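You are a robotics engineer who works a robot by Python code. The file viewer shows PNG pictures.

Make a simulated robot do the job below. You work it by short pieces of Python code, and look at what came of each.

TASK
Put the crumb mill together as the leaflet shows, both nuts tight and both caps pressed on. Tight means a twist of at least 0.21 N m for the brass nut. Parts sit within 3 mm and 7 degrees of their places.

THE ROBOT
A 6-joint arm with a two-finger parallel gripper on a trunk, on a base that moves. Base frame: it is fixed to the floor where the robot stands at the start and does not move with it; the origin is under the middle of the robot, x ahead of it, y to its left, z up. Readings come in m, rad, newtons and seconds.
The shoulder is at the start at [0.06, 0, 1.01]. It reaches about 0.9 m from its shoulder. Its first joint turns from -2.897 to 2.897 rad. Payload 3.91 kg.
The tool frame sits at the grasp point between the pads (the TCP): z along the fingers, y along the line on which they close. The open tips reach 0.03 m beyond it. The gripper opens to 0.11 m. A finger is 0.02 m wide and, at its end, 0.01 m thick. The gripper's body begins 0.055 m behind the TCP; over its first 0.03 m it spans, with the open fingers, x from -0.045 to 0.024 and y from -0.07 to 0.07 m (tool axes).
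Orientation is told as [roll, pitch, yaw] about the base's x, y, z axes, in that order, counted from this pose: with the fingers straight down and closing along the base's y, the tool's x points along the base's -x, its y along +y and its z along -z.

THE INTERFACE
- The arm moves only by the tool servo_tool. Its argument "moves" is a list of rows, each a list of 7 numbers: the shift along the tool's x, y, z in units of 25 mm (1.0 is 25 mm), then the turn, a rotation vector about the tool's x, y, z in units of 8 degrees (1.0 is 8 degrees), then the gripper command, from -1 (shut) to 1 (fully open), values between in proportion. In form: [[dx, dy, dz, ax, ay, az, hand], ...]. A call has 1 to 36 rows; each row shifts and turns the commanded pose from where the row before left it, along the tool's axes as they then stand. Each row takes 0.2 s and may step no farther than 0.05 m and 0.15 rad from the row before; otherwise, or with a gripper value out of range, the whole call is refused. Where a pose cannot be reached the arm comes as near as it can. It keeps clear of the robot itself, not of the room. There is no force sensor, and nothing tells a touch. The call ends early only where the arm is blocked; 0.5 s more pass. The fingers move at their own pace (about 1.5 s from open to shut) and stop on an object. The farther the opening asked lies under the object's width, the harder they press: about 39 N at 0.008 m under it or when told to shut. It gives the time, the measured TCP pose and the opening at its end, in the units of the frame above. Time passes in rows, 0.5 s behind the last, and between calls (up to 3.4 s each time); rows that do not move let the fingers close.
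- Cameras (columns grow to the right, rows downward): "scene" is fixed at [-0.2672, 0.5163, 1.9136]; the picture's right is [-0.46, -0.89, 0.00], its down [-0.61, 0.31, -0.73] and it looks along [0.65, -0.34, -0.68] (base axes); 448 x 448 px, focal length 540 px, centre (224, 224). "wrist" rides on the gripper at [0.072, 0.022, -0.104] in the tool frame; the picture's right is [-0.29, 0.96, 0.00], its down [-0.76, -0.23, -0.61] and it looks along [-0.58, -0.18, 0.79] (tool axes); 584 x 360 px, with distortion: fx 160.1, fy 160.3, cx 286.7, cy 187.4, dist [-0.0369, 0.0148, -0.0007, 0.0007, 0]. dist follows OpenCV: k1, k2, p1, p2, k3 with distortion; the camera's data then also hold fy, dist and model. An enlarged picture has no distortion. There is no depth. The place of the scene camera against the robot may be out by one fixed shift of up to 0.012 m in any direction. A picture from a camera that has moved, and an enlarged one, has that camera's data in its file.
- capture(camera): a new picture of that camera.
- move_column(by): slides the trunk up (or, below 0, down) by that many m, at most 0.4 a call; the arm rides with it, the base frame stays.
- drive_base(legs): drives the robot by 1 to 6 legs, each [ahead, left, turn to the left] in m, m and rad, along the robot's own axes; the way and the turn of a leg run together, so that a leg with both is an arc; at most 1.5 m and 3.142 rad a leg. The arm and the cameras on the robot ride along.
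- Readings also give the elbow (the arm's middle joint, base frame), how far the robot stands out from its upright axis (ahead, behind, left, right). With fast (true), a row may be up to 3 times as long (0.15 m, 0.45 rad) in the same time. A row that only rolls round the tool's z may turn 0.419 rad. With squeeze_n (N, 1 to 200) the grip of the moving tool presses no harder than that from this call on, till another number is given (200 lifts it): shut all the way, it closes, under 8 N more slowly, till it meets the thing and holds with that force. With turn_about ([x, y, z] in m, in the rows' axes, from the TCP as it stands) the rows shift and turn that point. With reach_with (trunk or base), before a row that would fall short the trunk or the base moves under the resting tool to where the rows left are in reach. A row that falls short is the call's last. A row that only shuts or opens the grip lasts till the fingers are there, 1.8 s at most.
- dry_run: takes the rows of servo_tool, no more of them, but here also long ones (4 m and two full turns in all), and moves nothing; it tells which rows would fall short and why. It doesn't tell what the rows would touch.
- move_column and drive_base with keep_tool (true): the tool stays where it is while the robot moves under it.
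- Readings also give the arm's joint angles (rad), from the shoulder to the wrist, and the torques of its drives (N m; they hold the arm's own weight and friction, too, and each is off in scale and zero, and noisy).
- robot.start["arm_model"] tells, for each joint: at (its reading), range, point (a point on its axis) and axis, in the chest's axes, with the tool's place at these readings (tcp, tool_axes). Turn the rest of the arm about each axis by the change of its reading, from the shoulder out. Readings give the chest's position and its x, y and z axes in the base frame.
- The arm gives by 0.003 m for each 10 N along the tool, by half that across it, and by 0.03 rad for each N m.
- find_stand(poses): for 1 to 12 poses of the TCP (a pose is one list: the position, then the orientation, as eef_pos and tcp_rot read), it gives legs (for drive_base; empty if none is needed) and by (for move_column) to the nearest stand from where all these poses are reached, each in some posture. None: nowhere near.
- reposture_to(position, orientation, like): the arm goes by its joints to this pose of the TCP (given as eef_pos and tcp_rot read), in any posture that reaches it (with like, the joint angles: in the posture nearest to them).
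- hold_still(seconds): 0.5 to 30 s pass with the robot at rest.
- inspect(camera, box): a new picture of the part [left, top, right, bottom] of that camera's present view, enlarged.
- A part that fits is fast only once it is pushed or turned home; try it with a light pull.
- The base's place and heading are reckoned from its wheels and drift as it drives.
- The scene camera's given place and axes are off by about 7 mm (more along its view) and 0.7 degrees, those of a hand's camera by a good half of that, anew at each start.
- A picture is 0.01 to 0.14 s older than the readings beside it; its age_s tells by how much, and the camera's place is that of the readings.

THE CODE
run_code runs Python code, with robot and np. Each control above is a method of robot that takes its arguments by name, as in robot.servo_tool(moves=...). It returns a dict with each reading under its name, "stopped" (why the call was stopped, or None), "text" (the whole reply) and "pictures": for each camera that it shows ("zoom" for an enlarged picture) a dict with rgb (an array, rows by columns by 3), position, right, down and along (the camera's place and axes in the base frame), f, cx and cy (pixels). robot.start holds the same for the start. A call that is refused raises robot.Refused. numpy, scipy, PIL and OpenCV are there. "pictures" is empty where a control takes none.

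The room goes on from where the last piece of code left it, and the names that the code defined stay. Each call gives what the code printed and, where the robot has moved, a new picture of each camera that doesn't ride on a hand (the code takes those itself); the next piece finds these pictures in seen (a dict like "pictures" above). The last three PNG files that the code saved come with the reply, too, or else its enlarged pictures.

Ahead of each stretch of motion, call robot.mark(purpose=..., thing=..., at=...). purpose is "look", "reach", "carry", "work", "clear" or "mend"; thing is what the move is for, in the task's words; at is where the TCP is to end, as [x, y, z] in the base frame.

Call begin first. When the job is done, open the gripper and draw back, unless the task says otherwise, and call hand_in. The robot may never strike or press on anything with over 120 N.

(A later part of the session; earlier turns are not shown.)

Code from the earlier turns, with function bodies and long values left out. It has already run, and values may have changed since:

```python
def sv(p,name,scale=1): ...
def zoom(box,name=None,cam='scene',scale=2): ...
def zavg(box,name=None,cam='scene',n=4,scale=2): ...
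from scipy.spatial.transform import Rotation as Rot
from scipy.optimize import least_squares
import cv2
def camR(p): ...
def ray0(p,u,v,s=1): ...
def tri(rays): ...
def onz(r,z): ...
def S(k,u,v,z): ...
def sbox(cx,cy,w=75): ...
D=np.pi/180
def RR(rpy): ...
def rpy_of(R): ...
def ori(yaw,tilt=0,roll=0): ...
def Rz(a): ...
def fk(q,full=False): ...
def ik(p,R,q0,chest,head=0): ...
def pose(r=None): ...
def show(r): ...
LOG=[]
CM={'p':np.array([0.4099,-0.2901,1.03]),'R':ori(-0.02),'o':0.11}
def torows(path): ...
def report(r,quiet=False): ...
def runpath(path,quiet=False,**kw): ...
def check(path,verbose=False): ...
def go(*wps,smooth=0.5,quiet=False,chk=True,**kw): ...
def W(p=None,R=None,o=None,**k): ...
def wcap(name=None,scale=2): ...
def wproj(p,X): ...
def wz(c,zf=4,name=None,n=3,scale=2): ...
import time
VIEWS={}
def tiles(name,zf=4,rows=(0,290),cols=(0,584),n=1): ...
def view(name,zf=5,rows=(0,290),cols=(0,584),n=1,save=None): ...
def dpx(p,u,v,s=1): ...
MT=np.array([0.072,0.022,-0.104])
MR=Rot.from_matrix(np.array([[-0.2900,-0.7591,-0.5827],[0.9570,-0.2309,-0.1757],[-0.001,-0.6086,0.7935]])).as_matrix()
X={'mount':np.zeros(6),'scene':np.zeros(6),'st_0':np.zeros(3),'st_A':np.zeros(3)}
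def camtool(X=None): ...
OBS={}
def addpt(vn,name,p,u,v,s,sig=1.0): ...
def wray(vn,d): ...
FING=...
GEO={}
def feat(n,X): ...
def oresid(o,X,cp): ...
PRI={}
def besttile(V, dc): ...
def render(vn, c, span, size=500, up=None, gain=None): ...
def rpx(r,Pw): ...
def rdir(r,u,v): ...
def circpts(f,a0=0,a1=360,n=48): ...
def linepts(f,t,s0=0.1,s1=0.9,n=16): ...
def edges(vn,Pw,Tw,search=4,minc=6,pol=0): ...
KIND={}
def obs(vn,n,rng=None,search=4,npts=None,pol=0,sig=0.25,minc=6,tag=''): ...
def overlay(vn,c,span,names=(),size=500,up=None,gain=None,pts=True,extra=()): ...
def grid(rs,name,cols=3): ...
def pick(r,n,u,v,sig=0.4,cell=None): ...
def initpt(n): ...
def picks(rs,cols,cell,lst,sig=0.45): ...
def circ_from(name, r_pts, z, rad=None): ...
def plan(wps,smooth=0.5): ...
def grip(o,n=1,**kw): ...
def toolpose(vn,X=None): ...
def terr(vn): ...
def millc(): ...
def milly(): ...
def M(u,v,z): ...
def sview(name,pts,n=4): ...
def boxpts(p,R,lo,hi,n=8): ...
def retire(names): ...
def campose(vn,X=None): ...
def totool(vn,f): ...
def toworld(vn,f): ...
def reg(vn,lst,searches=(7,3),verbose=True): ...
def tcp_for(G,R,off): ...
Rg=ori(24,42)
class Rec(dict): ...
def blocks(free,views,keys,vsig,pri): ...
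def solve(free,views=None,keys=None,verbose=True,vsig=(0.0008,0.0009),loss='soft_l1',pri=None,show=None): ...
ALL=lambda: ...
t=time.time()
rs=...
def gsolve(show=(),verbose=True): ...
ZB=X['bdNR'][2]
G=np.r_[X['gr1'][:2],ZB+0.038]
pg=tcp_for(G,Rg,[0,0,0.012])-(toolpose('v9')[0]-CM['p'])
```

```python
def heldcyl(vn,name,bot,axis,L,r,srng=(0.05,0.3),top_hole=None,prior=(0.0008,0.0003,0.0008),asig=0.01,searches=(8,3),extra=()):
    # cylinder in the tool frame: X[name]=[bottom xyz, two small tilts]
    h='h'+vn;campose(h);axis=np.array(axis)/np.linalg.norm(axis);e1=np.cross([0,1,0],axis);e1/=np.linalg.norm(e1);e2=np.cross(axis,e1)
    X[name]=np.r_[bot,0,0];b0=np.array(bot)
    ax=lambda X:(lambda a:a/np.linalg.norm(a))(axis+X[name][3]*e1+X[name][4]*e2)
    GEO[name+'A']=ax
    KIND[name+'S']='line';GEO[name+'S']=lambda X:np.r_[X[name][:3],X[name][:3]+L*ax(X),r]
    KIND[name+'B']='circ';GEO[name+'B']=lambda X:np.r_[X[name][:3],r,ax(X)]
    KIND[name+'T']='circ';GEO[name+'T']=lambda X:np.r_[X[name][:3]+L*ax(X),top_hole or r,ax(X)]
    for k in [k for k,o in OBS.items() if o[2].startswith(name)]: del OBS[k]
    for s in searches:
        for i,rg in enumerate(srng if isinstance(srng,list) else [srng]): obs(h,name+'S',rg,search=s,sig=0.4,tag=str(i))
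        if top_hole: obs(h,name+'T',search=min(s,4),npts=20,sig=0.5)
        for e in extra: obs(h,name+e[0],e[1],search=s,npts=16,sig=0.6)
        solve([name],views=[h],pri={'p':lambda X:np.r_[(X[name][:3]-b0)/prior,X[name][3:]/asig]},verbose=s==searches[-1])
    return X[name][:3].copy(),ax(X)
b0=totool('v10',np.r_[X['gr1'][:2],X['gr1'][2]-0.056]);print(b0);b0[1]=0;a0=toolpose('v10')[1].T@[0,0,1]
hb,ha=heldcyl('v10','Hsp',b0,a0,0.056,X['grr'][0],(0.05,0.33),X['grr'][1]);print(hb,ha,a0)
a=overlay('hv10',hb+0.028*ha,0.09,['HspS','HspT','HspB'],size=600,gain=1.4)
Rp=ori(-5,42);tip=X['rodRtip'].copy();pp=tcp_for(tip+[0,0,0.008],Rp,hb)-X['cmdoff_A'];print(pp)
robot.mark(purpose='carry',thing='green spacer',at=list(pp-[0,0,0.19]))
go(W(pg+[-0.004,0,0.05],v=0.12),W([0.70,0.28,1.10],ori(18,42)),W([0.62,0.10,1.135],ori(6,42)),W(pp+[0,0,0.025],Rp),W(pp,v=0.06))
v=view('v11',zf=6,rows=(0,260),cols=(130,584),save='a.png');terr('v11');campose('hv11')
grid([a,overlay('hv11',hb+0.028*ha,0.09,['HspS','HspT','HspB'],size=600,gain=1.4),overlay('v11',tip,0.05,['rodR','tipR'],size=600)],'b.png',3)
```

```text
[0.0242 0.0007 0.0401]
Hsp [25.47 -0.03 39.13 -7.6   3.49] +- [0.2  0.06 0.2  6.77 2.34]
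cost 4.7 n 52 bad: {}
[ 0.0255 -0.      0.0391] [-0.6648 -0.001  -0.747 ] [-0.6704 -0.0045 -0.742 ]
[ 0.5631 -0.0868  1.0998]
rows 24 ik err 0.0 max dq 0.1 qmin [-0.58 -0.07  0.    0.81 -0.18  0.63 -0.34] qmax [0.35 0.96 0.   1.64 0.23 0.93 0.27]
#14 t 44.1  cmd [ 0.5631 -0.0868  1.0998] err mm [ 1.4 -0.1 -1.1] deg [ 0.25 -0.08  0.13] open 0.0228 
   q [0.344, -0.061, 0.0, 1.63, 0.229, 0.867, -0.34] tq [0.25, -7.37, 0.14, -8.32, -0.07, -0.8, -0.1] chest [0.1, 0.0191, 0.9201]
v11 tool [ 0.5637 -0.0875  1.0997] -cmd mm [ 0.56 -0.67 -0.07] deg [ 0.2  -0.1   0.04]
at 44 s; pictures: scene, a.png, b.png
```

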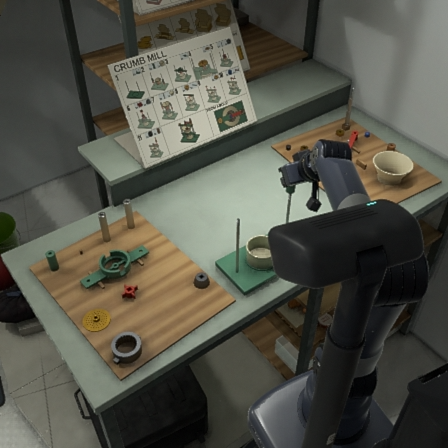

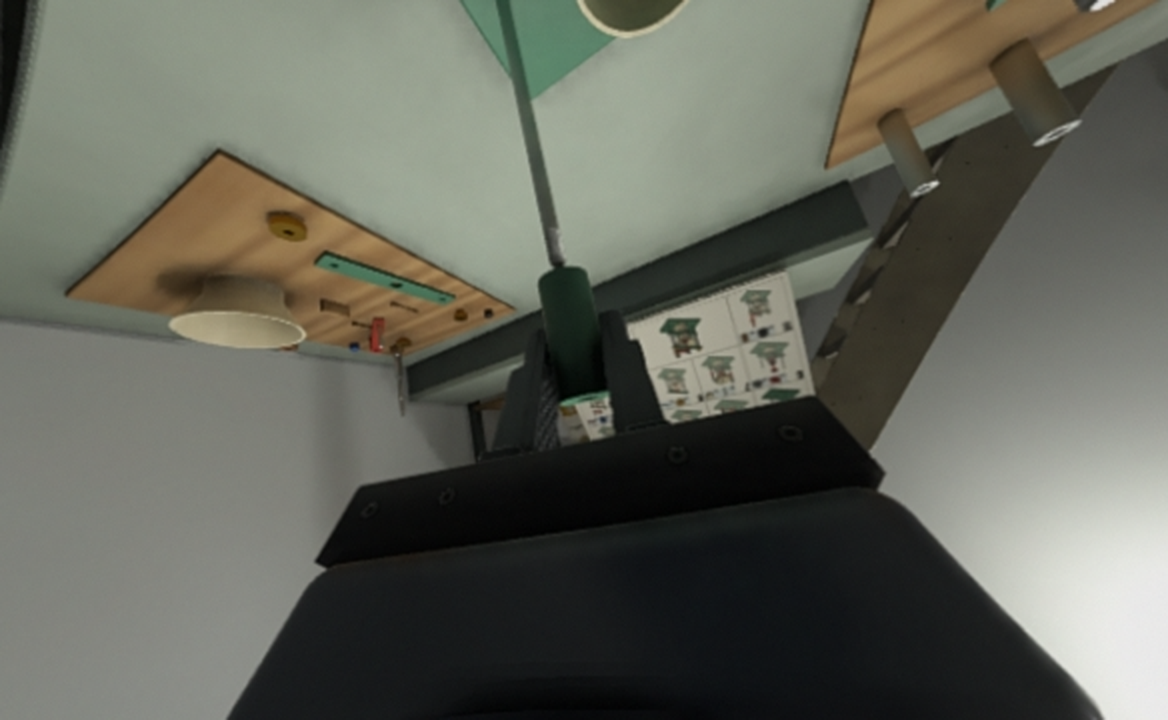

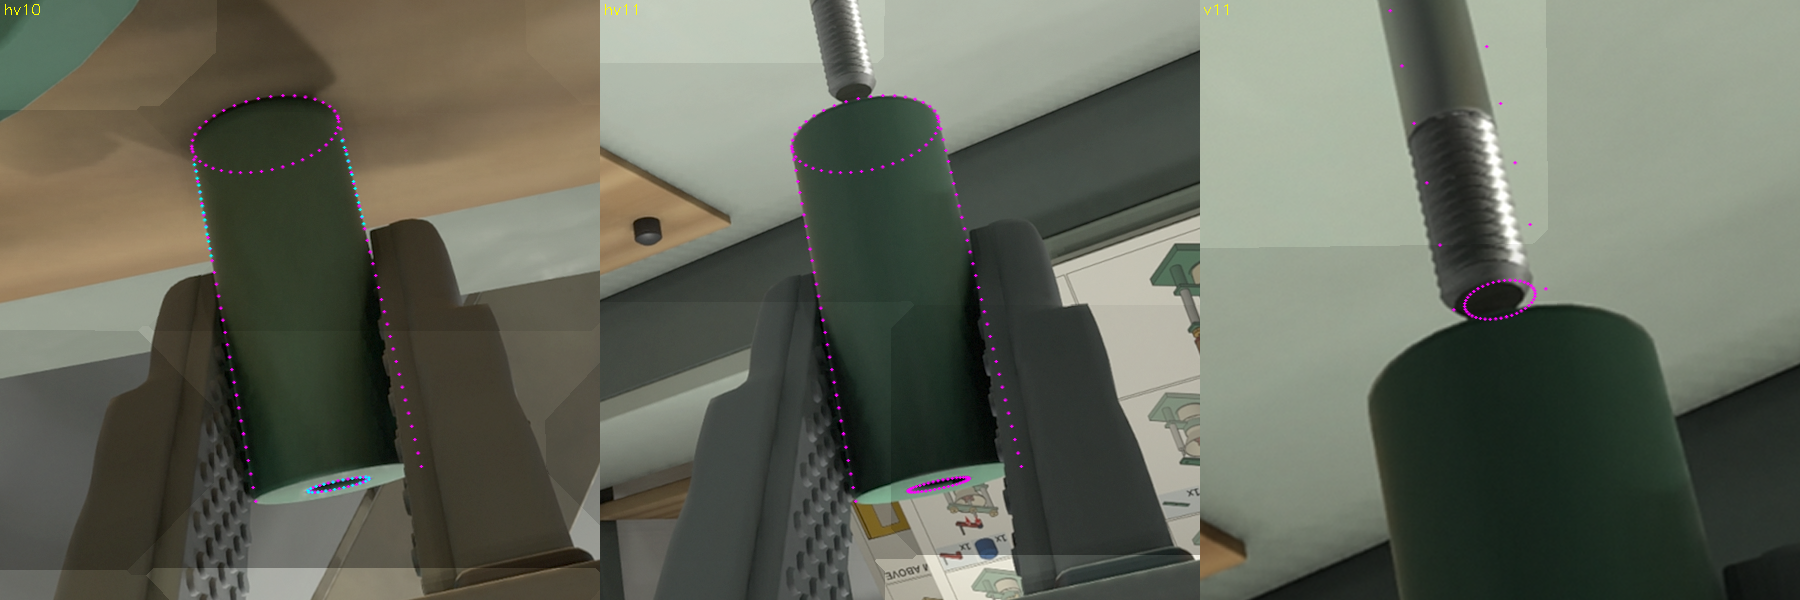

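```python
r=render('v11',tip,0.05,600);pick(r,'rodRtip',294,299,0.7)
reg('v11',[('rodR',(0.3,0.88)),('cup',(-30,40)),('tube1S',(0.1,0.8)),('tube2S',(0.1,0.8))],searches=(8,3))
hb,ha=heldcyl('v11','Hsp',hb,ha,0.056,X['grr'][0],(0.05,0.33),X['grr'][1],searches=(3,))
def rel(vn,hb,ha,tip):
    b=toworld(vn,hb);a=toolpose(vn)[1]@ha;print('bottom-tip mm',((b-tip)*1000).round(2),'axis tilt deg',(a[:2]/D).round(2));return tip-b,a
d,a=rel('v11',hb,ha,X['rodRtip'])
grid([overlay('v11',tip,0.05,['rodR','tipR'],size=500),overlay('v11',X['cup'],0.2,['rodR','cup'],size=500),overlay('v11',X['rodLtip'],0.05,['rodL','tipL'],size=500)],'b.png',3)
```

```text
vw_v11 [ 1.01  0.62 -0.39 -0.8   0.2   0.85] +- [0.24 0.13 0.2  0.63 0.69 0.32]
cost 11.7 n 123 bad: {('v11', 'rodRtip'): 2.1}
v11 tool [ 0.5647 -0.0868  1.0993] -cmd mm [ 1.59  0.03 -0.46] deg [ 0.15 -0.09  0.09]
Hsp [25.91  0.03 38.79  1.09 -1.24] +- [0.2  0.06 0.21 6.22 2.57]
cost 8.1 n 53 bad: {}
bottom-tip mm [0.38 0.31 7.55] axis tilt deg [-0.37 -0.26]
at 44 s; pictures: b.png
```

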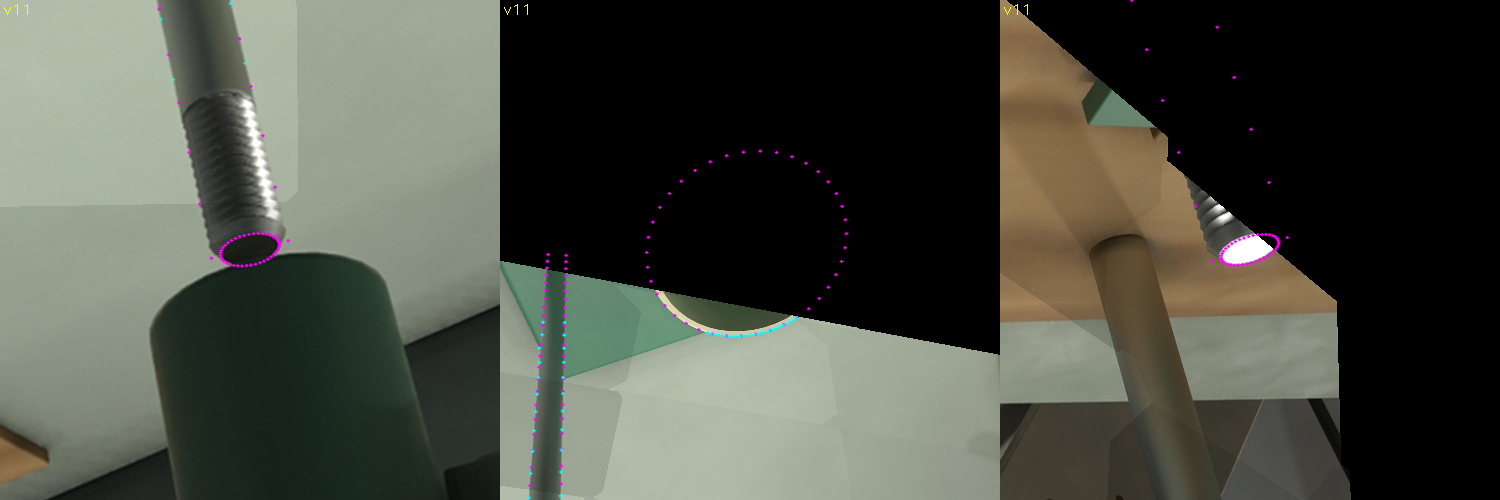

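```python
go(W(CM['p']+[d[0],d[1],-0.004],v=0.02),W(CM['p']+[d[0],d[1],-0.02],v=0.02),smooth=0.3)
v=view('v12',zf=6,rows=(0,260),cols=(200,400),save='a.png');terr('v12');campose('hv12')
grid([overlay('hv12',hb+0.028*ha,0.09,['HspS','HspT','HspB'],size=600,gain=1.4),overlay('v12',tip,0.08,['rodR','tipR'],size=600)],'b.png',2)
```

```text
rows 7 ik err 0.0 max dq 0.01 qmin [ 0.34 -0.06  0.    1.64  0.22  0.81 -0.35] qmax [ 0.34 -0.06  0.    1.69  0.23  0.86 -0.33]
#15 t 45.9  cmd [ 0.5627 -0.0871  1.0798] err mm [ 1.6  0.5 -0.6] deg [ 0.16 -0.07  0.05] open 0.0228 
   q [0.344, -0.056, 0.0, 1.684, 0.243, 0.808, -0.36] tq [-0.21, -6.67, 0.62, -9.2, -0.04, -0.82, -0.09] chest [0.0999, 0.0192, 0.9201]
v12 tool [ 0.564  -0.0863  1.0788] -cmd mm [ 1.22  0.84 -0.96] deg [ 0.21 -0.02  0.08]
at 46 s; pictures: scene, a.png, b.png
```

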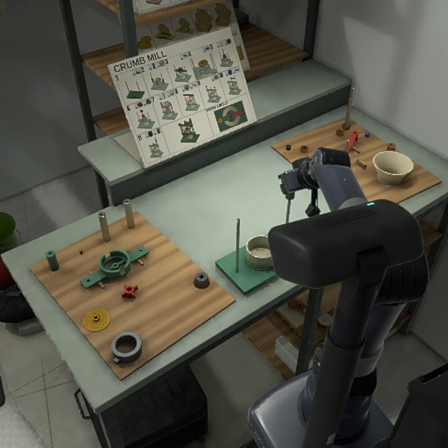

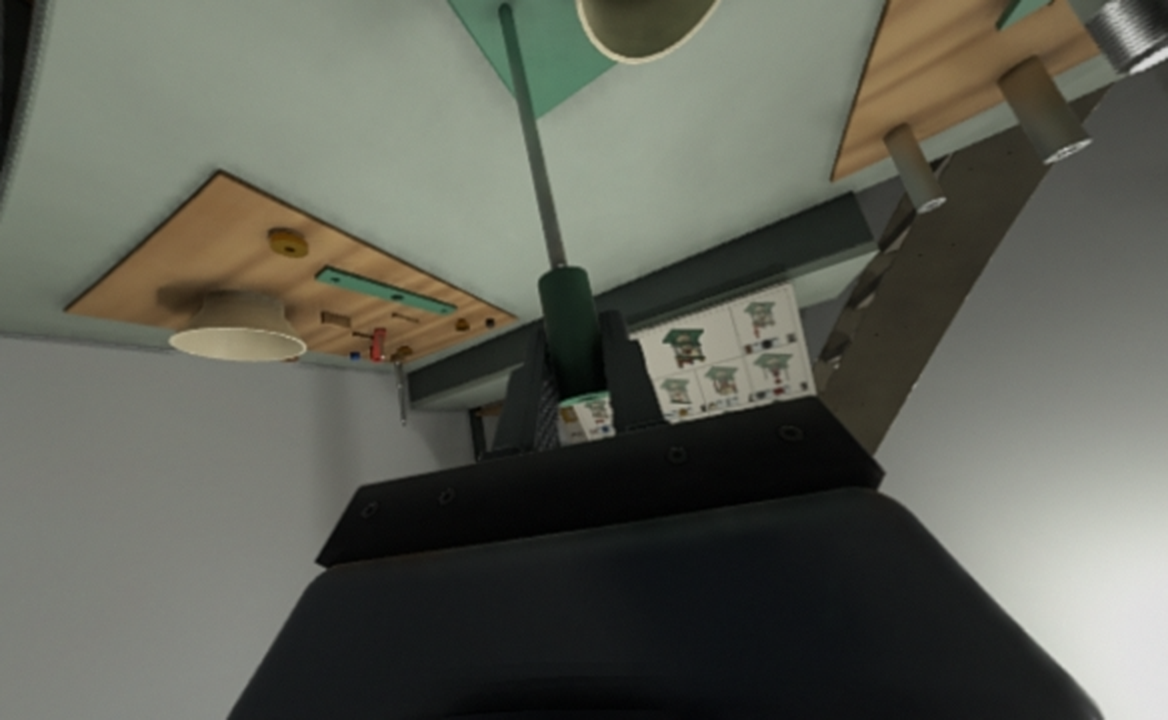

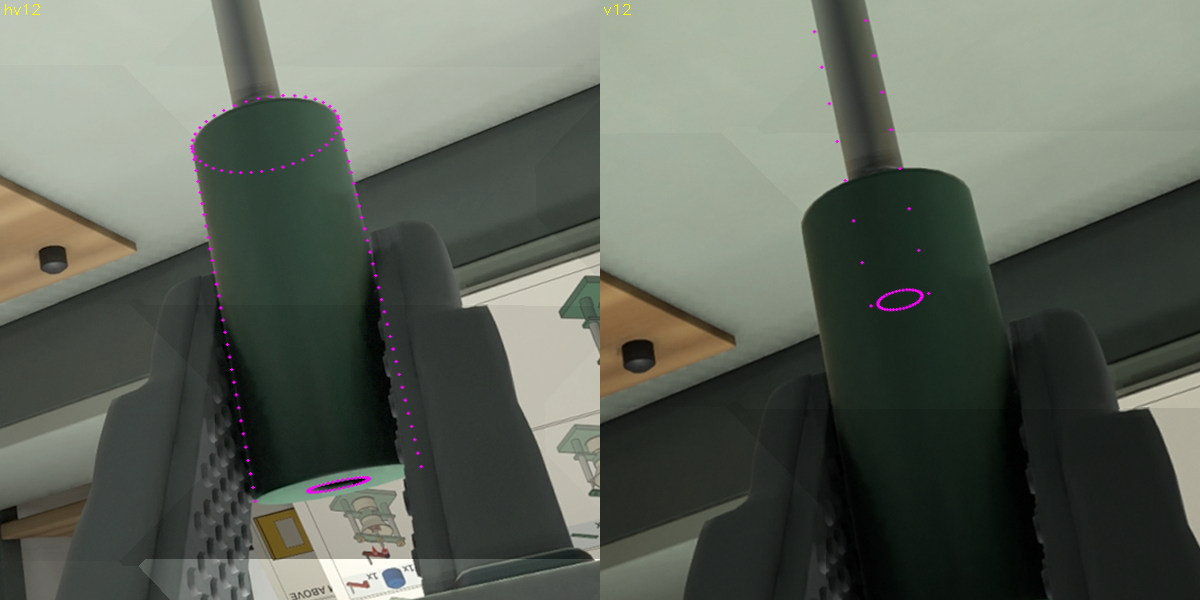

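```python
ZBASE=X['cup'][2]-0.046;print(ZBASE)
zb_now=X['rodRtip'][2]+0.00755-0.02
go(W(CM['p']-[0,0,zb_now-ZBASE-0.015],v=0.08),W(CM['p']-[0,0,zb_now-ZBASE-0.0005],v=0.03),smooth=0.4,squeeze_n=15)
v=view('v13',zf=5,rows=(0,290),cols=(100,584),save='a.png');terr('v13');campose('hv13')
grid([overlay('hv13',hb+0.028*ha,0.09,['HspS','HspT','HspB'],size=600,gain=1.4),overlay('v13',M(0,-0.02,0.9),0.25,['rodR','rodL','cup'],size=600)],'b.png',2)
```

```text
0.8599753230899727
rows 15 ik err 0.0 max dq 0.07 qmin [ 0.34 -0.06  0.    1.7   0.24  0.27 -0.85] qmax [ 0.34  0.17  0.    2.04  0.68  0.8  -0.36]
#16 t 49.1  cmd [ 0.5627 -0.0871  0.9071] err mm [ 0.9 -0.2 -0.3] deg [ 0.16 -0.07  0.05] open 0.0224 
   q [0.344, 0.168, 0.0, 2.044, 0.695, 0.272, -0.867] tq [0.03, -9.48, 0.58, -6.98, 0.08, -0.56, -0.15] chest [0.1, 0.0191, 0.9201]
v13 tool [ 0.562  -0.0869  0.9062] -cmd mm [-0.79  0.22 -0.88] deg [ 0.23 -0.02  0.07]
at 49 s; pictures: scene, a.png, b.png
```

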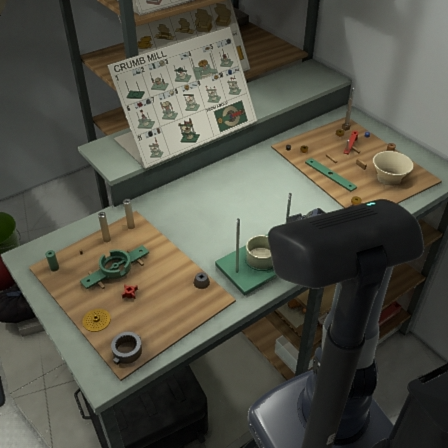

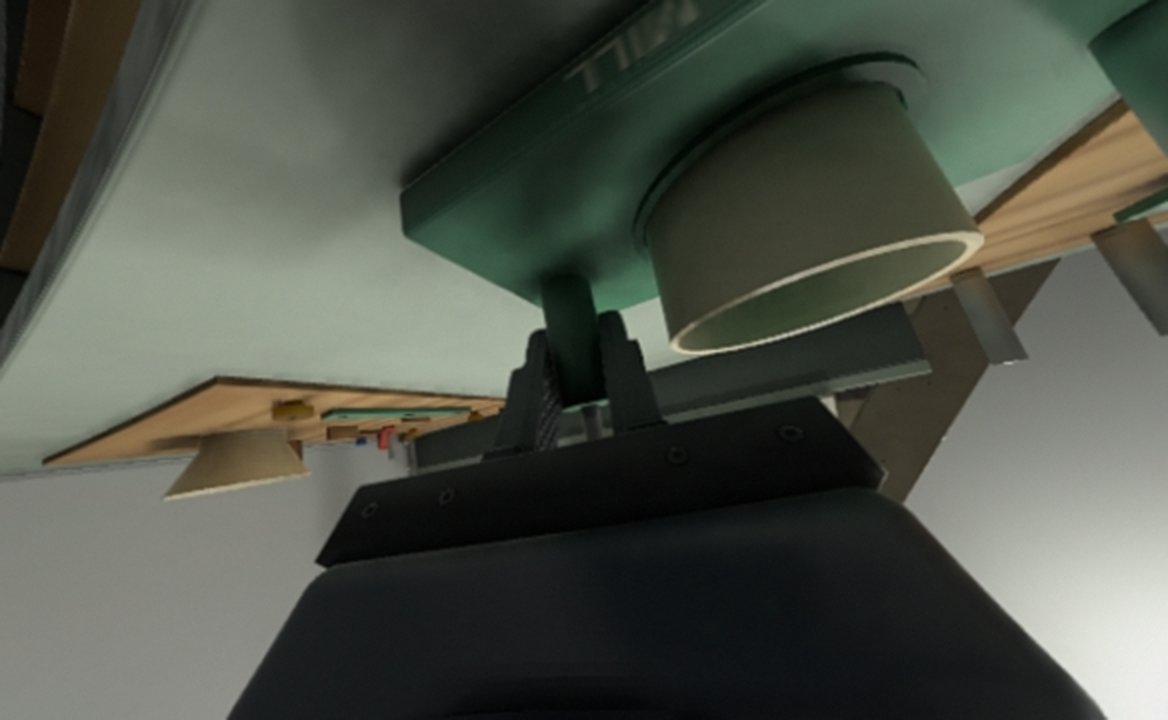

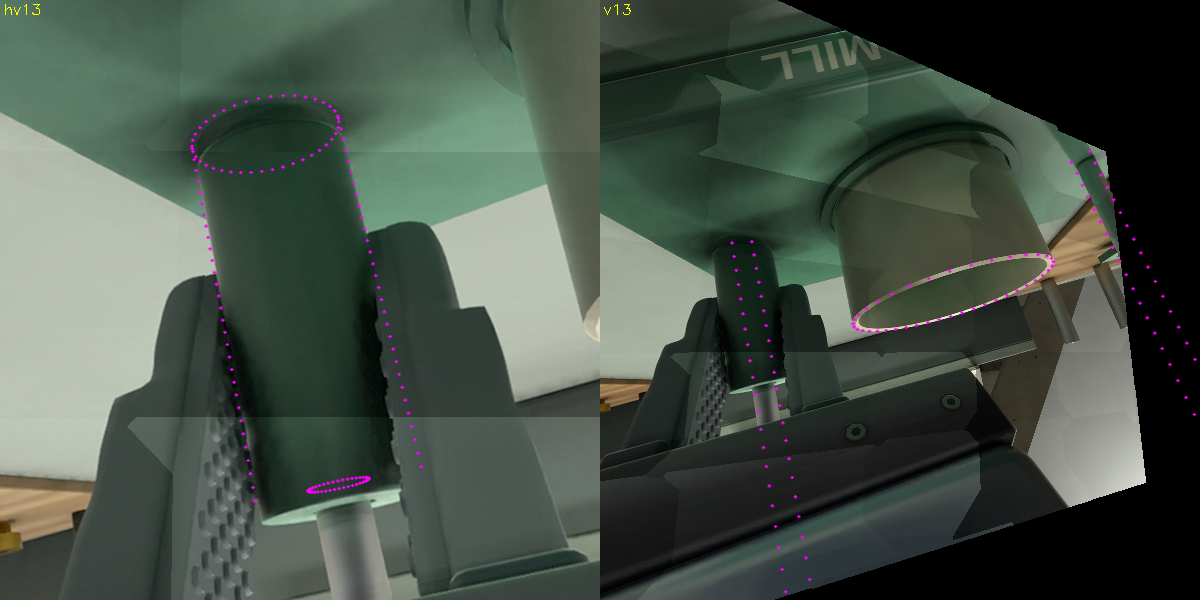

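```python
go(W(CM['p']-[0,0,0.0028],v=0.02),smooth=0.2)
robot.mark(purpose='clear',thing='green spacer',at=list(CM['p']-CM['R'][:,2]*0.06))
Rg=ori(30,42);G=np.r_[X['gr2'][:2],ZB+0.038];pg=tcp_for(G,Rg,[0,0,0.012])-X['cmdoff_A'];pre=pg-Rg[:,2]*0.04
go(W(o=0.036,T=0.35),W(CM['p']-CM['R'][:,2]*0.065,v=0.1),smooth=0.3)
v=view('v14',zf=5,rows=(0,290),cols=(200,584),save='a.png')
robot.mark(purpose='reach',thing='green spacer',at=list(pg))
go(W(M(-0.068,-0.03,0.97),ori(0,40)),W(M(-0.068,0.13,0.975),ori(14,40),o=0.05),W(M(0.03,0.31,0.985),ori(26,42)),W(pre-Rg[:,2]*0.04,Rg),W(pre,v=0.1))
v=view('v15',zf=5,rows=(0,270),cols=(60,420),save='b.png');terr('v15')
grid([overlay('v14',M(0,-0.02,0.9),0.25,['rodR','rodL','cup'],size=600),overlay('v15',X['gr2']-[0,0,0.028],0.09,['gr2S','gr2H'],size=600,gain=1.4)],'c.png',2)
```

```text
rows 2 ik err 0.0 max dq 0.01 qmin [ 0.34  0.17  0.    2.05  0.69  0.26 -0.87] qmax [ 0.34  0.17  0.    2.05  0.7   0.27 -0.86]
#17 t 49.8  cmd [ 0.5627 -0.0871  0.9043] err mm [1.5 1.  0.2] deg [ 0.1  -0.29  0.07] open 0.0224 
   q [0.344, 0.173, 0.0, 2.047, 0.719, 0.267, -0.892] tq [-0.02, -9.09, 0.5, -7.44, 0.02, -0.72, -0.14] chest [0.0998, 0.0191, 0.9201]
rows 7 ik err 0.0 max dq 0.07 qmin [ 0.34 -0.04  0.    2.05  0.48  0.26 -0.87] qmax [ 0.39  0.17  0.    2.08  0.7   0.44 -0.67]
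#18 t 51.8  cmd [ 0.5194 -0.0833  0.9526] err mm [0.6 0.8 0.3] deg [ 0.1  -0.29  0.07] open 0.0361 
   q [0.389, -0.042, 0.0, 2.079, 0.497, 0.438, -0.684] tq [0.13, -5.11, 0.89, -7.45, 0.0, -0.48, -0.1] chest [0.0998, 0.0192, 0.9201]
rows 23 ik err 0.0 max dq 0.17 qmin [-0.71 -0.25  0.    0.77 -0.35  0.46 -0.65] qmax [0.38 0.95 0.   2.14 0.46 0.7  0.5 ]
#19 t 57.3  cmd [0.7478 0.4708 0.9246] err mm [ 2.1  0.7 -0.3] deg [-0.05 -0.09 -0.05] open 0.0499 
   q [-0.684, 0.942, 0.0, 0.778, -0.169, 0.7, 0.25] tq [0.25, -24.41, 0.42, -8.17, -0.27, -0.68, -0.22] chest [0.0997, 0.0218, 0.9196]
v15 tool [0.7484 0.4705 0.925 ] -cmd mm [ 0.53 -0.3   0.41] deg [-0.13  0.14 -0.17]
at 57 s; pictures: scene, a.png, b.png, c.png
```

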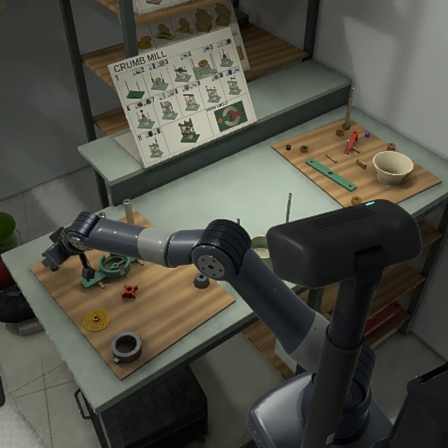

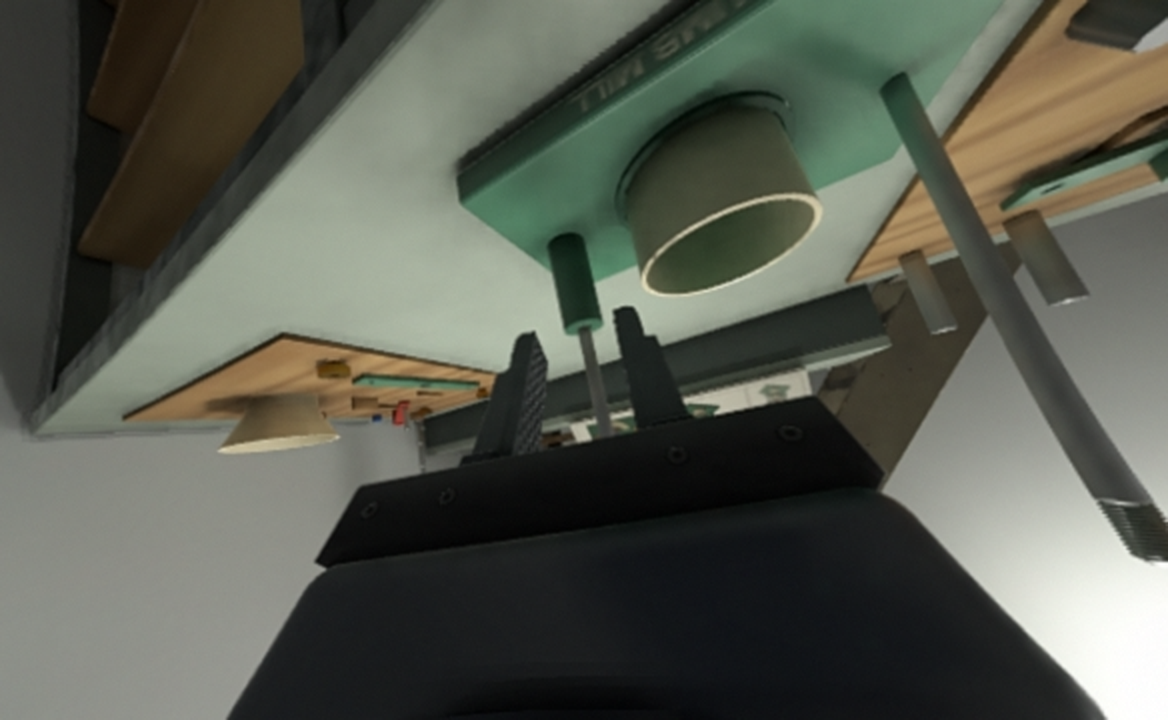

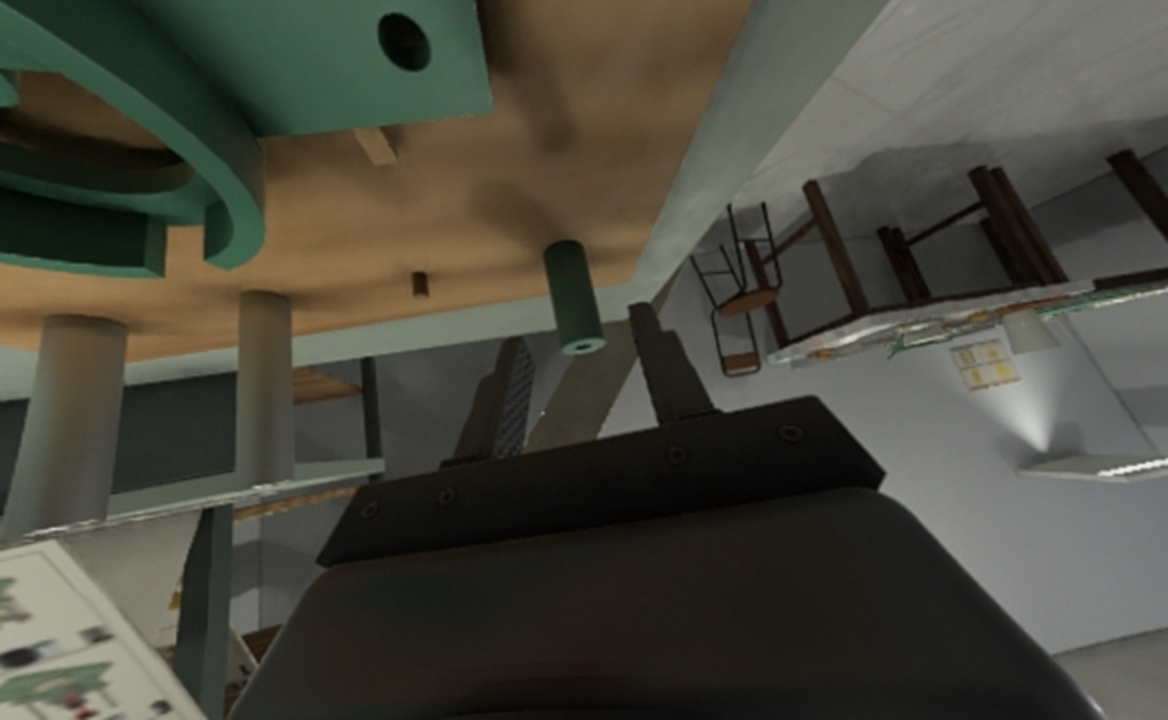

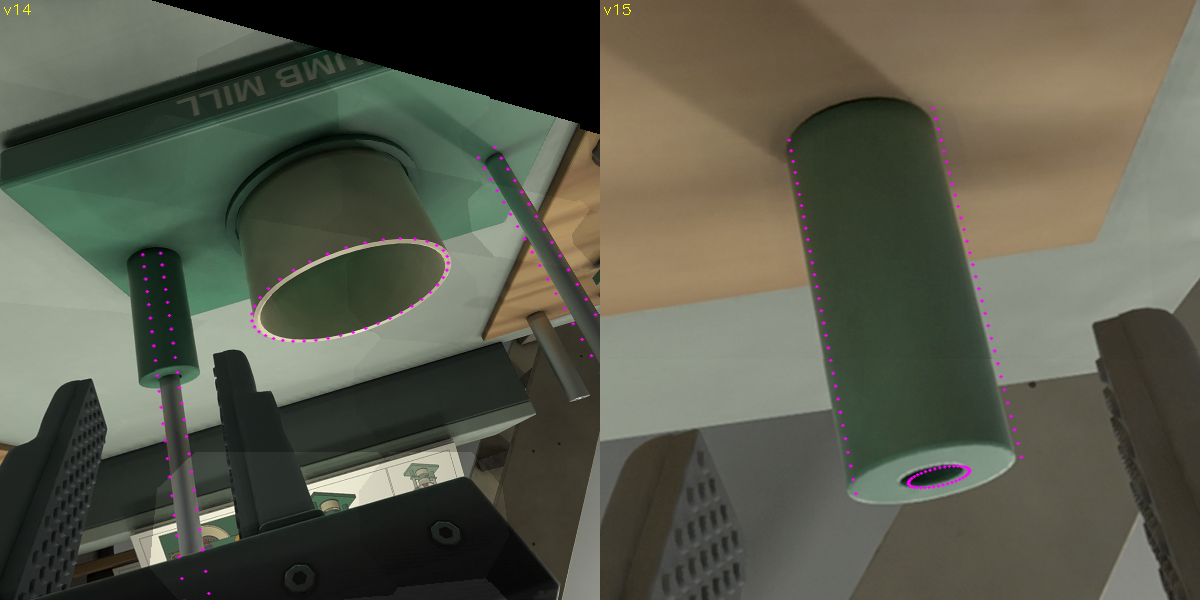

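```python
def millshift(name,which=('rodLtip','rodRtip'),ref='s0'):
    sview(name,[X[w] for w in which]);out=[]
    for w in which:
        a=render(ref,X[w]-[0,0,0.004],0.03,200)['rgb'];b=render(name,X[w]-[0,0,0.004],0.03,200)['rgb']
        g=lambda i:cv2.GaussianBlur(i.astype(np.float32).mean(2),(0,0),1.5)
        try:
            cc,Wm=cv2.findTransformECC(g(a),g(b),np.eye(2,3,dtype=np.float32),cv2.MOTION_TRANSLATION);print(w,'shift in scene picture mm',(Wm[:,2]*0.15).round(2),'cc',round(cc,3))
        except Exception as e: print(w,'no match')
        out+=[dict(rgb=a),dict(rgb=b)]
    return out
o=millshift('s15',('rodRtip',))
reg('v15',[('gr2S',(0.15,0.85),dict(sig=0.4)),('gr2H',None,dict(npts=16,sig=0.5)),('brLH',None,dict(npts=16,sig=0.5)),('tube2S',(0.1,0.8),dict(sig=0.4))],searches=(8,3))
pg=tcp_for(G,Rg,[0,0,0.012])-(toolpose('v15')[0]-CM['p'])
go(W(pg,v=0.07))
grip(0.016,squeeze_n=30)
v=view('v16',zf=6,rows=(110,230),cols=(235,345));terr('v16')
b0=np.array([0.0255,0,0.039]);a0=CM['R'].T@[0,0,1]
hb,ha=heldcyl('v16','Hsp',b0,a0,0.056,X['grr'][0],(0.05,0.33),X['grr'][1],prior=(0.0012,0.0003,0.0012));print(hb,ha,a0,LOG[-1]['r']['opening'])
grid([overlay('hv16',hb+0.028*ha,0.09,['HspS','HspT','HspB'],size=600,gain=1.4)],'a.png',1)
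```

```text
rodRtip shift in scene picture mm [-0.   -0.01] cc 0.991
vw_v15 [ 0.3   0.57 -0.05  0.3  -1.53  2.85] +- [0.09 0.1  0.19 0.76 1.35 0.38]
cost 19.6 n 97 bad: {}
v15 tool [0.7486 0.4714 0.9251] -cmd mm [0.75 0.61 0.56] deg [-0.11  0.05 -0.  ]
rows 6 ik err 0.0 max dq 0.03 qmin [-0.68  0.95  0.    0.66 -0.16  0.7   0.23] qmax [-0.67  1.06  0.    0.78 -0.15  0.7   0.24]
#20 t 58.8  cmd [0.771  0.4835 0.8943] err mm [1.5 1.3 0.8] deg [-0.05 -0.09 -0.05] open 0.0499 
   q [-0.675, 1.056, 0.0, 0.654, -0.159, 0.709, 0.234] tq [0.23, -25.21, 0.46, -8.01, -0.32, -0.76, -0.14] chest [0.0998, 0.0219, 0.9196]
#21 t 60.2  cmd [0.771  0.4835 0.8943] err mm [1.6 1.3 0.6] deg [ 0.1  -0.01 -0.01] open 0.0223 
   q [-0.675, 1.056, 0.0, 0.654, -0.155, 0.709, 0.234] tq [0.39, -24.6, 0.22, -8.21, -0.26, -0.64, -0.21] chest [0.0997, 0.0219, 0.9196]
v16 tool [0.7723 0.4849 0.8952] -cmd mm [1.28 1.41 0.91] deg [ 0.    0.05 -0.13]
Hsp [25.16  0.03 38.83 -2.75 -2.14] +- [0.21 0.07 0.22 7.41 4.57]
cost 20.3 n 53 bad: {('hv16', 'HspT'): 1.8}
[0.0252 0.     0.0388] [-0.6671 -0.0021 -0.745 ] [-0.6691 -0.     -0.7431] 0.0223
at 60 s; pictures: scene, a.png
```

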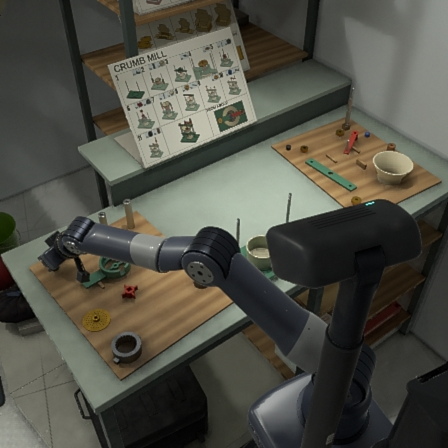

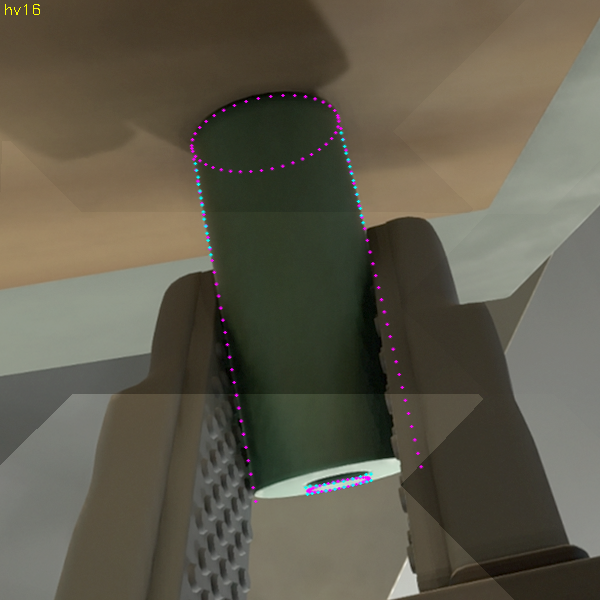

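```python
hb=hb-0.0009*ha
Rp=ori(8,42);tip=X['rodLtip'].copy();pp=tcp_for(tip+[0,0,0.009],Rp,hb)-[0.0013,0,0];print(pp)
robot.mark(purpose='carry',thing='green spacer',at=list(pp-[0,0,0.195]))
go(W(pg+[0,0,0.045],v=0.1),W([0.66,0.30,1.09],ori(22,42)),W(pp+[0.01,0.03,0.028],Rp),W(pp+[0,0,0.018],v=0.1),W(pp,v=0.06))
v=view('v17',zf=6,rows=(0,240),cols=(60,560),save='a.png');terr('v17')
hb,ha=heldcyl('v17','Hsp',hb,ha,0.056,X['grr'][0],(0.05,0.33),X['grr'][1],searches=(4,2))
obs('v17','tipL',search=6,npts=16,sig=0.5)
reg('v17',[('rodL',(0.3,0.88)),('rodR',(0.55,0.88)),('tipL',None,dict(npts=16,sig=0.6)),('cup',(-50,20)),('tube1S',(0.1,0.8)),('tube2S',(0.1,0.8))],searches=(8,3))
d,a=rel('v17',hb,ha,X['rodLtip'])
grid([overlay('hv17',hb+0.028*ha,0.09,['HspS','HspT','HspB'],size=500,gain=1.4),overlay('v17',tip,0.05,['rodL','tipL'],size=500),overlay('v17',X['rodRtip']-[0,0,0.05],0.2,['rodR','cup'],size=500)],'b.png',3)
```

```text
[0.5368 0.0692 1.1013]
rows 22 ik err 0.0 max dq 0.11 qmin [-0.67 -0.18  0.    0.62 -0.16  0.71 -0.03] qmax [-0.11  1.05  0.    1.72  0.02  0.93  0.24]
#22 t 65.6  cmd [0.5368 0.0692 1.1013] err mm [2.1 1.3 1.3] deg [ 0.07 -0.16  0.  ] open 0.0222 
   q [-0.122, -0.176, 0.0, 1.716, 0.016, 0.867, -0.021] tq [0.33, -4.07, 0.42, -9.2, -0.14, -0.88, -0.14] chest [0.1007, 0.0197, 0.92]
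v17 tool [0.5375 0.0693 1.1014] -cmd mm [0.66 0.15 0.09] deg [ 0.09 -0.09 -0.02]
Hsp [26.42  0.18 38.75  1.24  0.2 ] +- [0.2  0.06 0.21 6.22 2.42]
cost 5.4 n 53 bad: {}
vw_v17 [ 0.32  0.11  0.24 -0.3  -0.37 -0.11] +- [0.09 0.07 0.09 0.43 0.44 0.14]
cost 11.9 n 167 bad: {}
v17 tool [0.5378 0.0694 1.1017] -cmd mm [0.99 0.23 0.38] deg [ 0.07 -0.11 -0.03]
bottom-tip mm [-1.22  0.3   9.51] axis tilt deg [-0.18 -0.2 ]
at 66 s; pictures: scene, a.png, b.png
```

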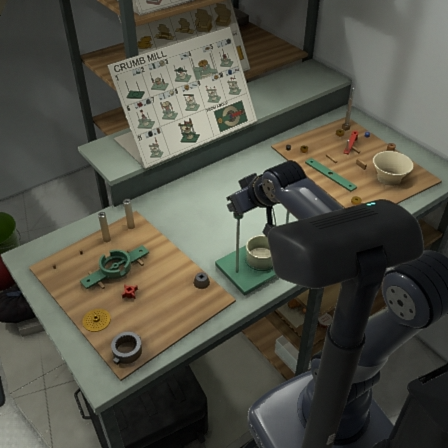

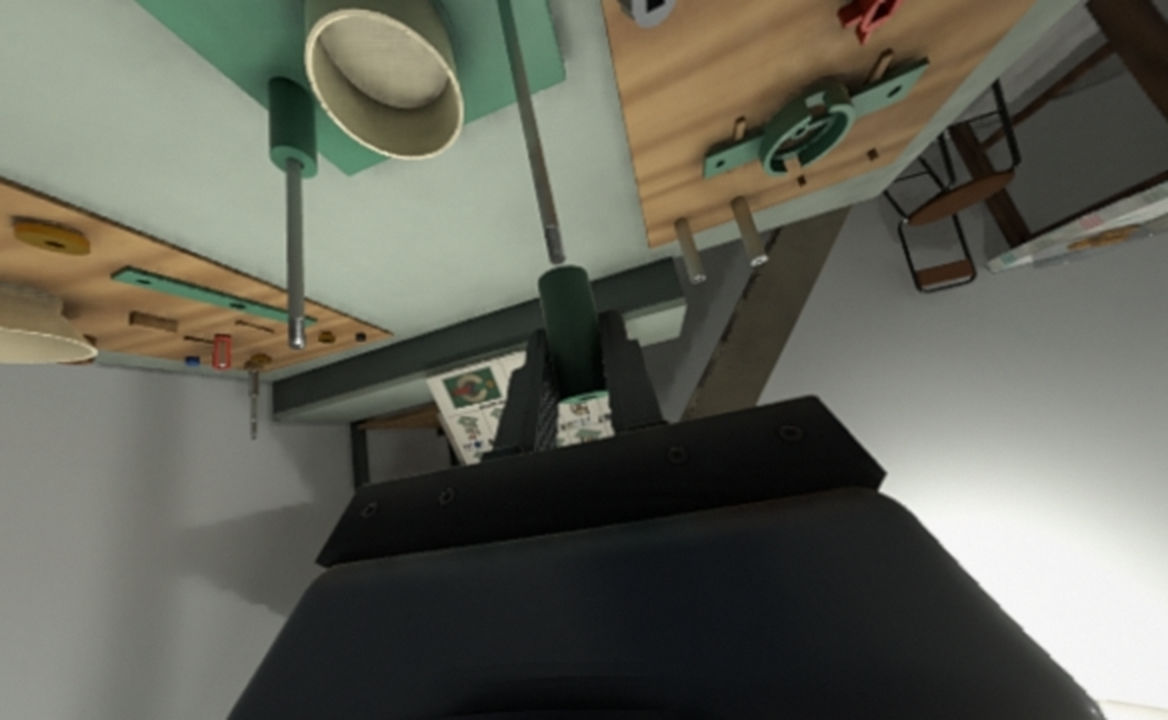

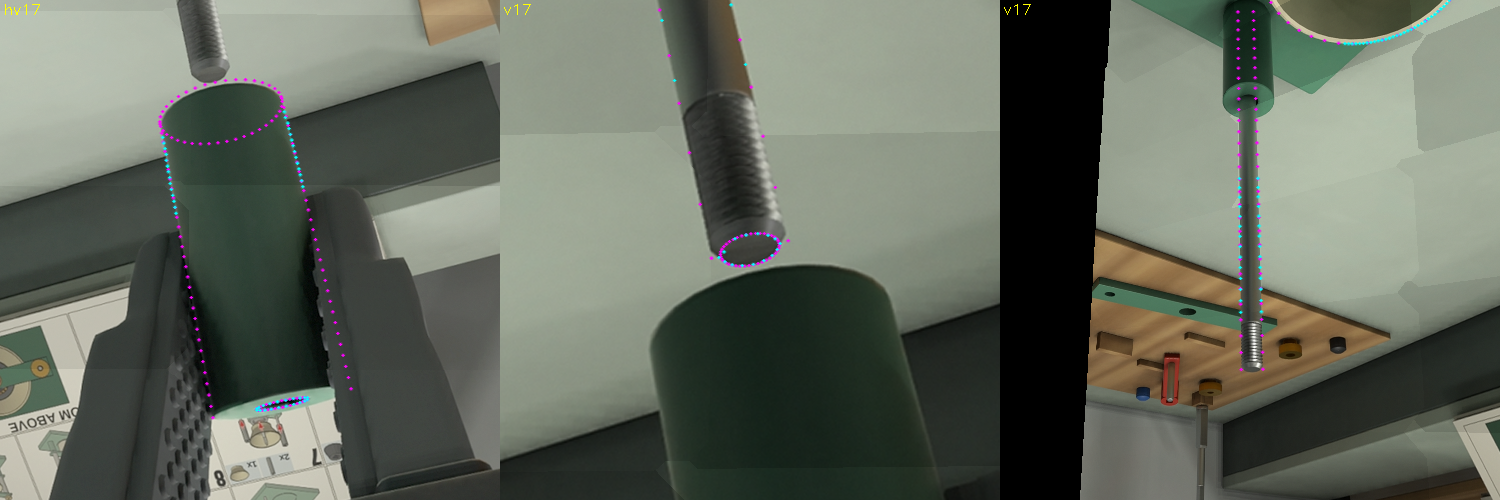

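```python
fw=np.array([-np.cos(42*D),0,np.sin(42*D)])
VIEWS['v13']['contact']=1;VIEWS['v12']['contact']=1
reg('v13',[('cup',None),('tube1S',(0.2,0.8))],searches=(8,3))
reg('v14',[('cup',None),('rodL',(0.1,0.85)),('rodR',(0.35,0.55))],searches=(8,3))
print('rod in hand at bottom',totool('v13',np.r_[X['rodRtip'][:2],0.88])@fw*1000)
for vn in('v10','v11','v12','v13','v16','v17'):
    h='h'+vn;campose(h)
    b,a=heldcyl(vn,'Htmp',hb+(0.0035*ha if vn=='v13' else 0),ha,0.056,0.012,(0.07,0.3),None,searches=(6,2),prior=(0.003,0.003,0.003),asig=0.002)
    print(vn,'fwd with r=12:',round(b@fw*1000,2),'y',round(b[1]*1000,2))
for vn,n in(('v10','gr1'),('v16','gr2')):
    V=VIEWS[vn];print(vn,'by cmd',(V['R'].T@(X[n]-V['p']-X['cmdoff_A']))@fw*1000,'by cam',totool(vn,X[n])@fw*1000,'by eef',(V['R'].T@(X[n]-V['r']['eef_pos']))@fw*1000)
```

```text
vw_v13 [ 1.11  0.4   0.88 -6.12  6.31 -0.15] +- [0.18 0.12 0.13 0.91 0.87 0.24]
cost 35.6 n 70 bad: {'vw_v13': 3.3}
v13 tool [ 0.5629 -0.0867  0.9065] -cmd mm [ 0.13  0.42 -0.56] deg [-0.12  0.34  0.06]
vw_v14 [ 0.22 -0.67 -2.11  1.17 -9.7   0.01] +- [0.11 0.15 0.23 0.98 1.41 0.72]
cost 68.0 n 90 bad: {('v14', 'cup'): 2.6, 'vw_v14': 3.3}
v14 tool [ 0.5201 -0.0829  0.9523] -cmd mm [ 0.66  0.39 -0.31] deg [ 0.14 -0.79  0.11]
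rod in hand at bottom 8.40735109573909
Htmp [24.64 -0.23 40.3  -0.04  0.22] +- [2.45 0.05 2.73 2.   1.93]
cost 2.8 n 33 bad: {}
v10 fwd with r=12: 8.65 y -0.23
Htmp [25.24 -0.13 39.79 -0.11 -0.2 ] +- [2.21 0.05 2.46 2.   1.92]
cost 1.9 n 33 bad: {}
v11 fwd with r=12: 7.87 y -0.13
Htmp [25.08 -0.16 39.93 -0.03  0.24] +- [2.27 0.05 2.52 2.   1.93]
cost 2.1 n 33 bad: {}
v12 fwd with r=12: 8.08 y -0.16
Htmp [21.24 -0.28 38.5  -0.05 -0.06] +- [3.04 0.06 3.37 2.   1.94]
cost 3.2 n 32 bad: {}
v13 fwd with r=12: 9.98 y -0.28
Htmp [24.59 -0.19 40.34 -0.11 -0.04] +- [2.48 0.06 2.75 2.   1.92]
cost 3.4 n 33 bad: {}
v16 fwd with r=12: 8.71 y -0.19
Htmp [25.47 -0.   39.6  -0.08 -0.12] +- [2.15 0.05 2.39 2.   1.91]
cost 3.0 n 33 bad: {}
v17 fwd with r=12: 7.57 y -0.0
v10 by cmd 7.764225921891846 by cam 8.988157645433308 by eef 7.065059462439929
v16 by cmd 8.36738085682894 by cam 7.164590490089331 by eef 6.953670619463966
at 66 s; pictures: none, as the robot has not moved
```

```python
for k in [k for k in OBS if k[0] in('v13','v14')]: del OBS[k]
X.pop('vw_v13');X.pop('vw_v14')
hb=hb+fw*(0.0078-hb@fw);hb[1]=-0.00005
d,a=rel('v17',hb,ha,X['rodLtip'])
go(W(CM['p']+[d[0],d[1],-0.005],v=0.025),W(CM['p']+[d[0],d[1],-0.021],v=0.02),smooth=0.3)
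v=view('v18',zf=6,rows=(90,230),cols=(235,345));campose('hv18')
a=overlay('hv18',hb+0.028*ha,0.09,['HspS','HspT','HspB'],size=600,gain=1.4);grid([a],'a.png',1)
```

```text
bottom-tip mm [0.31 0.28 9.51] axis tilt deg [-0.18 -0.2 ]
rows 7 ik err 0.0 max dq 0.01 qmin [-0.12 -0.18  0.    1.72  0.01  0.81 -0.02] qmax [-0.12 -0.17  0.    1.78  0.01  0.87 -0.02]
#23 t 67.3  cmd [0.5365 0.0689 1.0803] err mm [0.4 1.5 0.9] deg [ 0.07 -0.16  0.  ] open 0.0222 
   q [-0.122, -0.173, 0.0, 1.775, 0.017, 0.803, -0.024] tq [-0.37, -4.37, 0.3, -8.6, -0.28, -0.9, -0.08] chest [0.1006, 0.0197, 0.92]
at 67 s; pictures: scene, a.png
```

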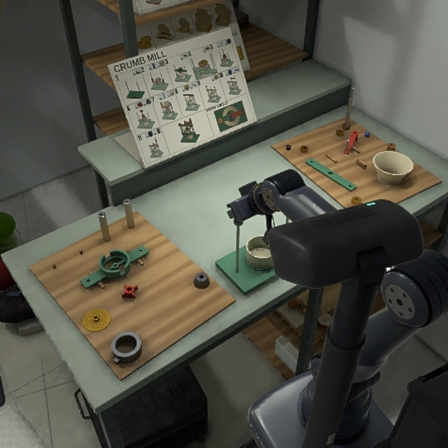

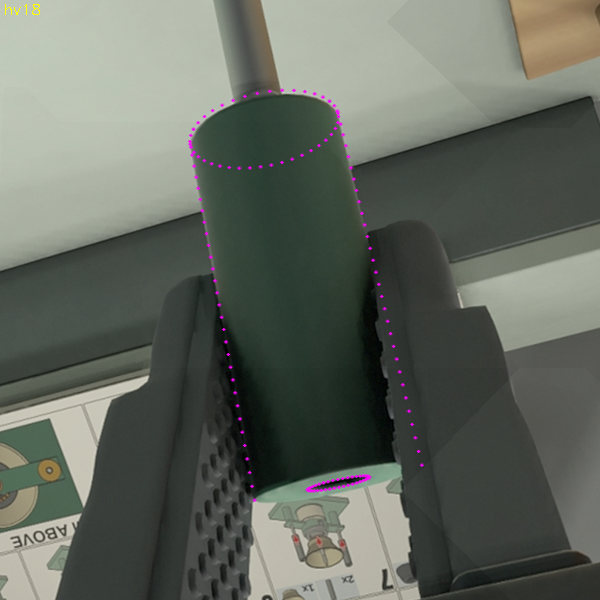

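```python
zb_now=X['rodLtip'][2]+0.0095+0.0005-0.021
go(W(CM['p']+[0.0007,0,-(zb_now-ZBASE-0.015)],v=0.08),W(CM['p']+[0.0007,0,-(zb_now-ZBASE-0.0)],v=0.03),smooth=0.4,squeeze_n=20)
v=view('v19',zf=5,rows=(60,240),cols=(100,400));campose('hv19')
a=overlay('hv19',hb+0.028*ha,0.09,['HspS','HspT','HspB'],size=500,gain=1.4)
robot.mark(purpose='clear',thing='green spacer',at=list(CM['p']-CM['R'][:,2]*0.065))
go(W(o=0.036,T=0.35),W(CM['p']-CM['R'][:,2]*0.065,v=0.1),smooth=0.3)
v=view('v20',zf=5,rows=(0,290),cols=(0,500),save='a.png')
bc=lambda X:(X['brL']+X['brR'])/2
X['brw']=np.array([0.020,0.0405,0.034])
KIND['brO']='circ';GEO['brO']=lambda X:np.r_[bc(X)+[0,0,X['brw'][0]],X['brw'][1]]
KIND['brI']='circ';GEO['brI']=lambda X:np.r_[bc(X)+[0,0,X['brw'][0]],X['brw'][2]]
grid([a]+[overlay(v,bc(X),0.12,['brO','brI'],size=500,gain=1.3) for v in('s0','v9','v1','v17','v2')],'b.png',3)
```

```text
rows 15 ik err 0.0 max dq 0.06 qmin [-0.12 -0.17  0.    1.79  0.02  0.19 -0.07] qmax [-0.12  0.07  0.    2.16  0.06  0.79 -0.02]
#24 t 70.5  cmd [0.5372 0.0689 0.9056] err mm [1.5 0.5 1.7] deg [-0.   -0.29  0.04] open 0.022 
   q [-0.124, 0.065, 0.0, 2.152, 0.061, 0.187, -0.072] tq [-0.37, -5.87, 0.48, -5.89, -0.19, -0.46, -0.14] chest [0.1007, 0.0197, 0.9201]
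rows 7 ik err 0.0 max dq 0.07 qmin [-0.12 -0.18  0.    2.16  0.03  0.19 -0.07] qmax [-0.12  0.07  0.    2.18  0.06  0.41 -0.05]
#25 t 72.5  cmd [0.4942 0.0629 0.9539] err mm [0.9 0.7 0.7] deg [-0.   -0.29  0.04] open 0.036 
   q [-0.119, -0.176, 0.0, 2.176, 0.035, 0.403, -0.045] tq [0.76, -2.58, 0.19, -7.85, -0.11, -0.66, -0.14] chest [0.1005, 0.0197, 0.92]
at 73 s; pictures: scene, a.png, b.png
```

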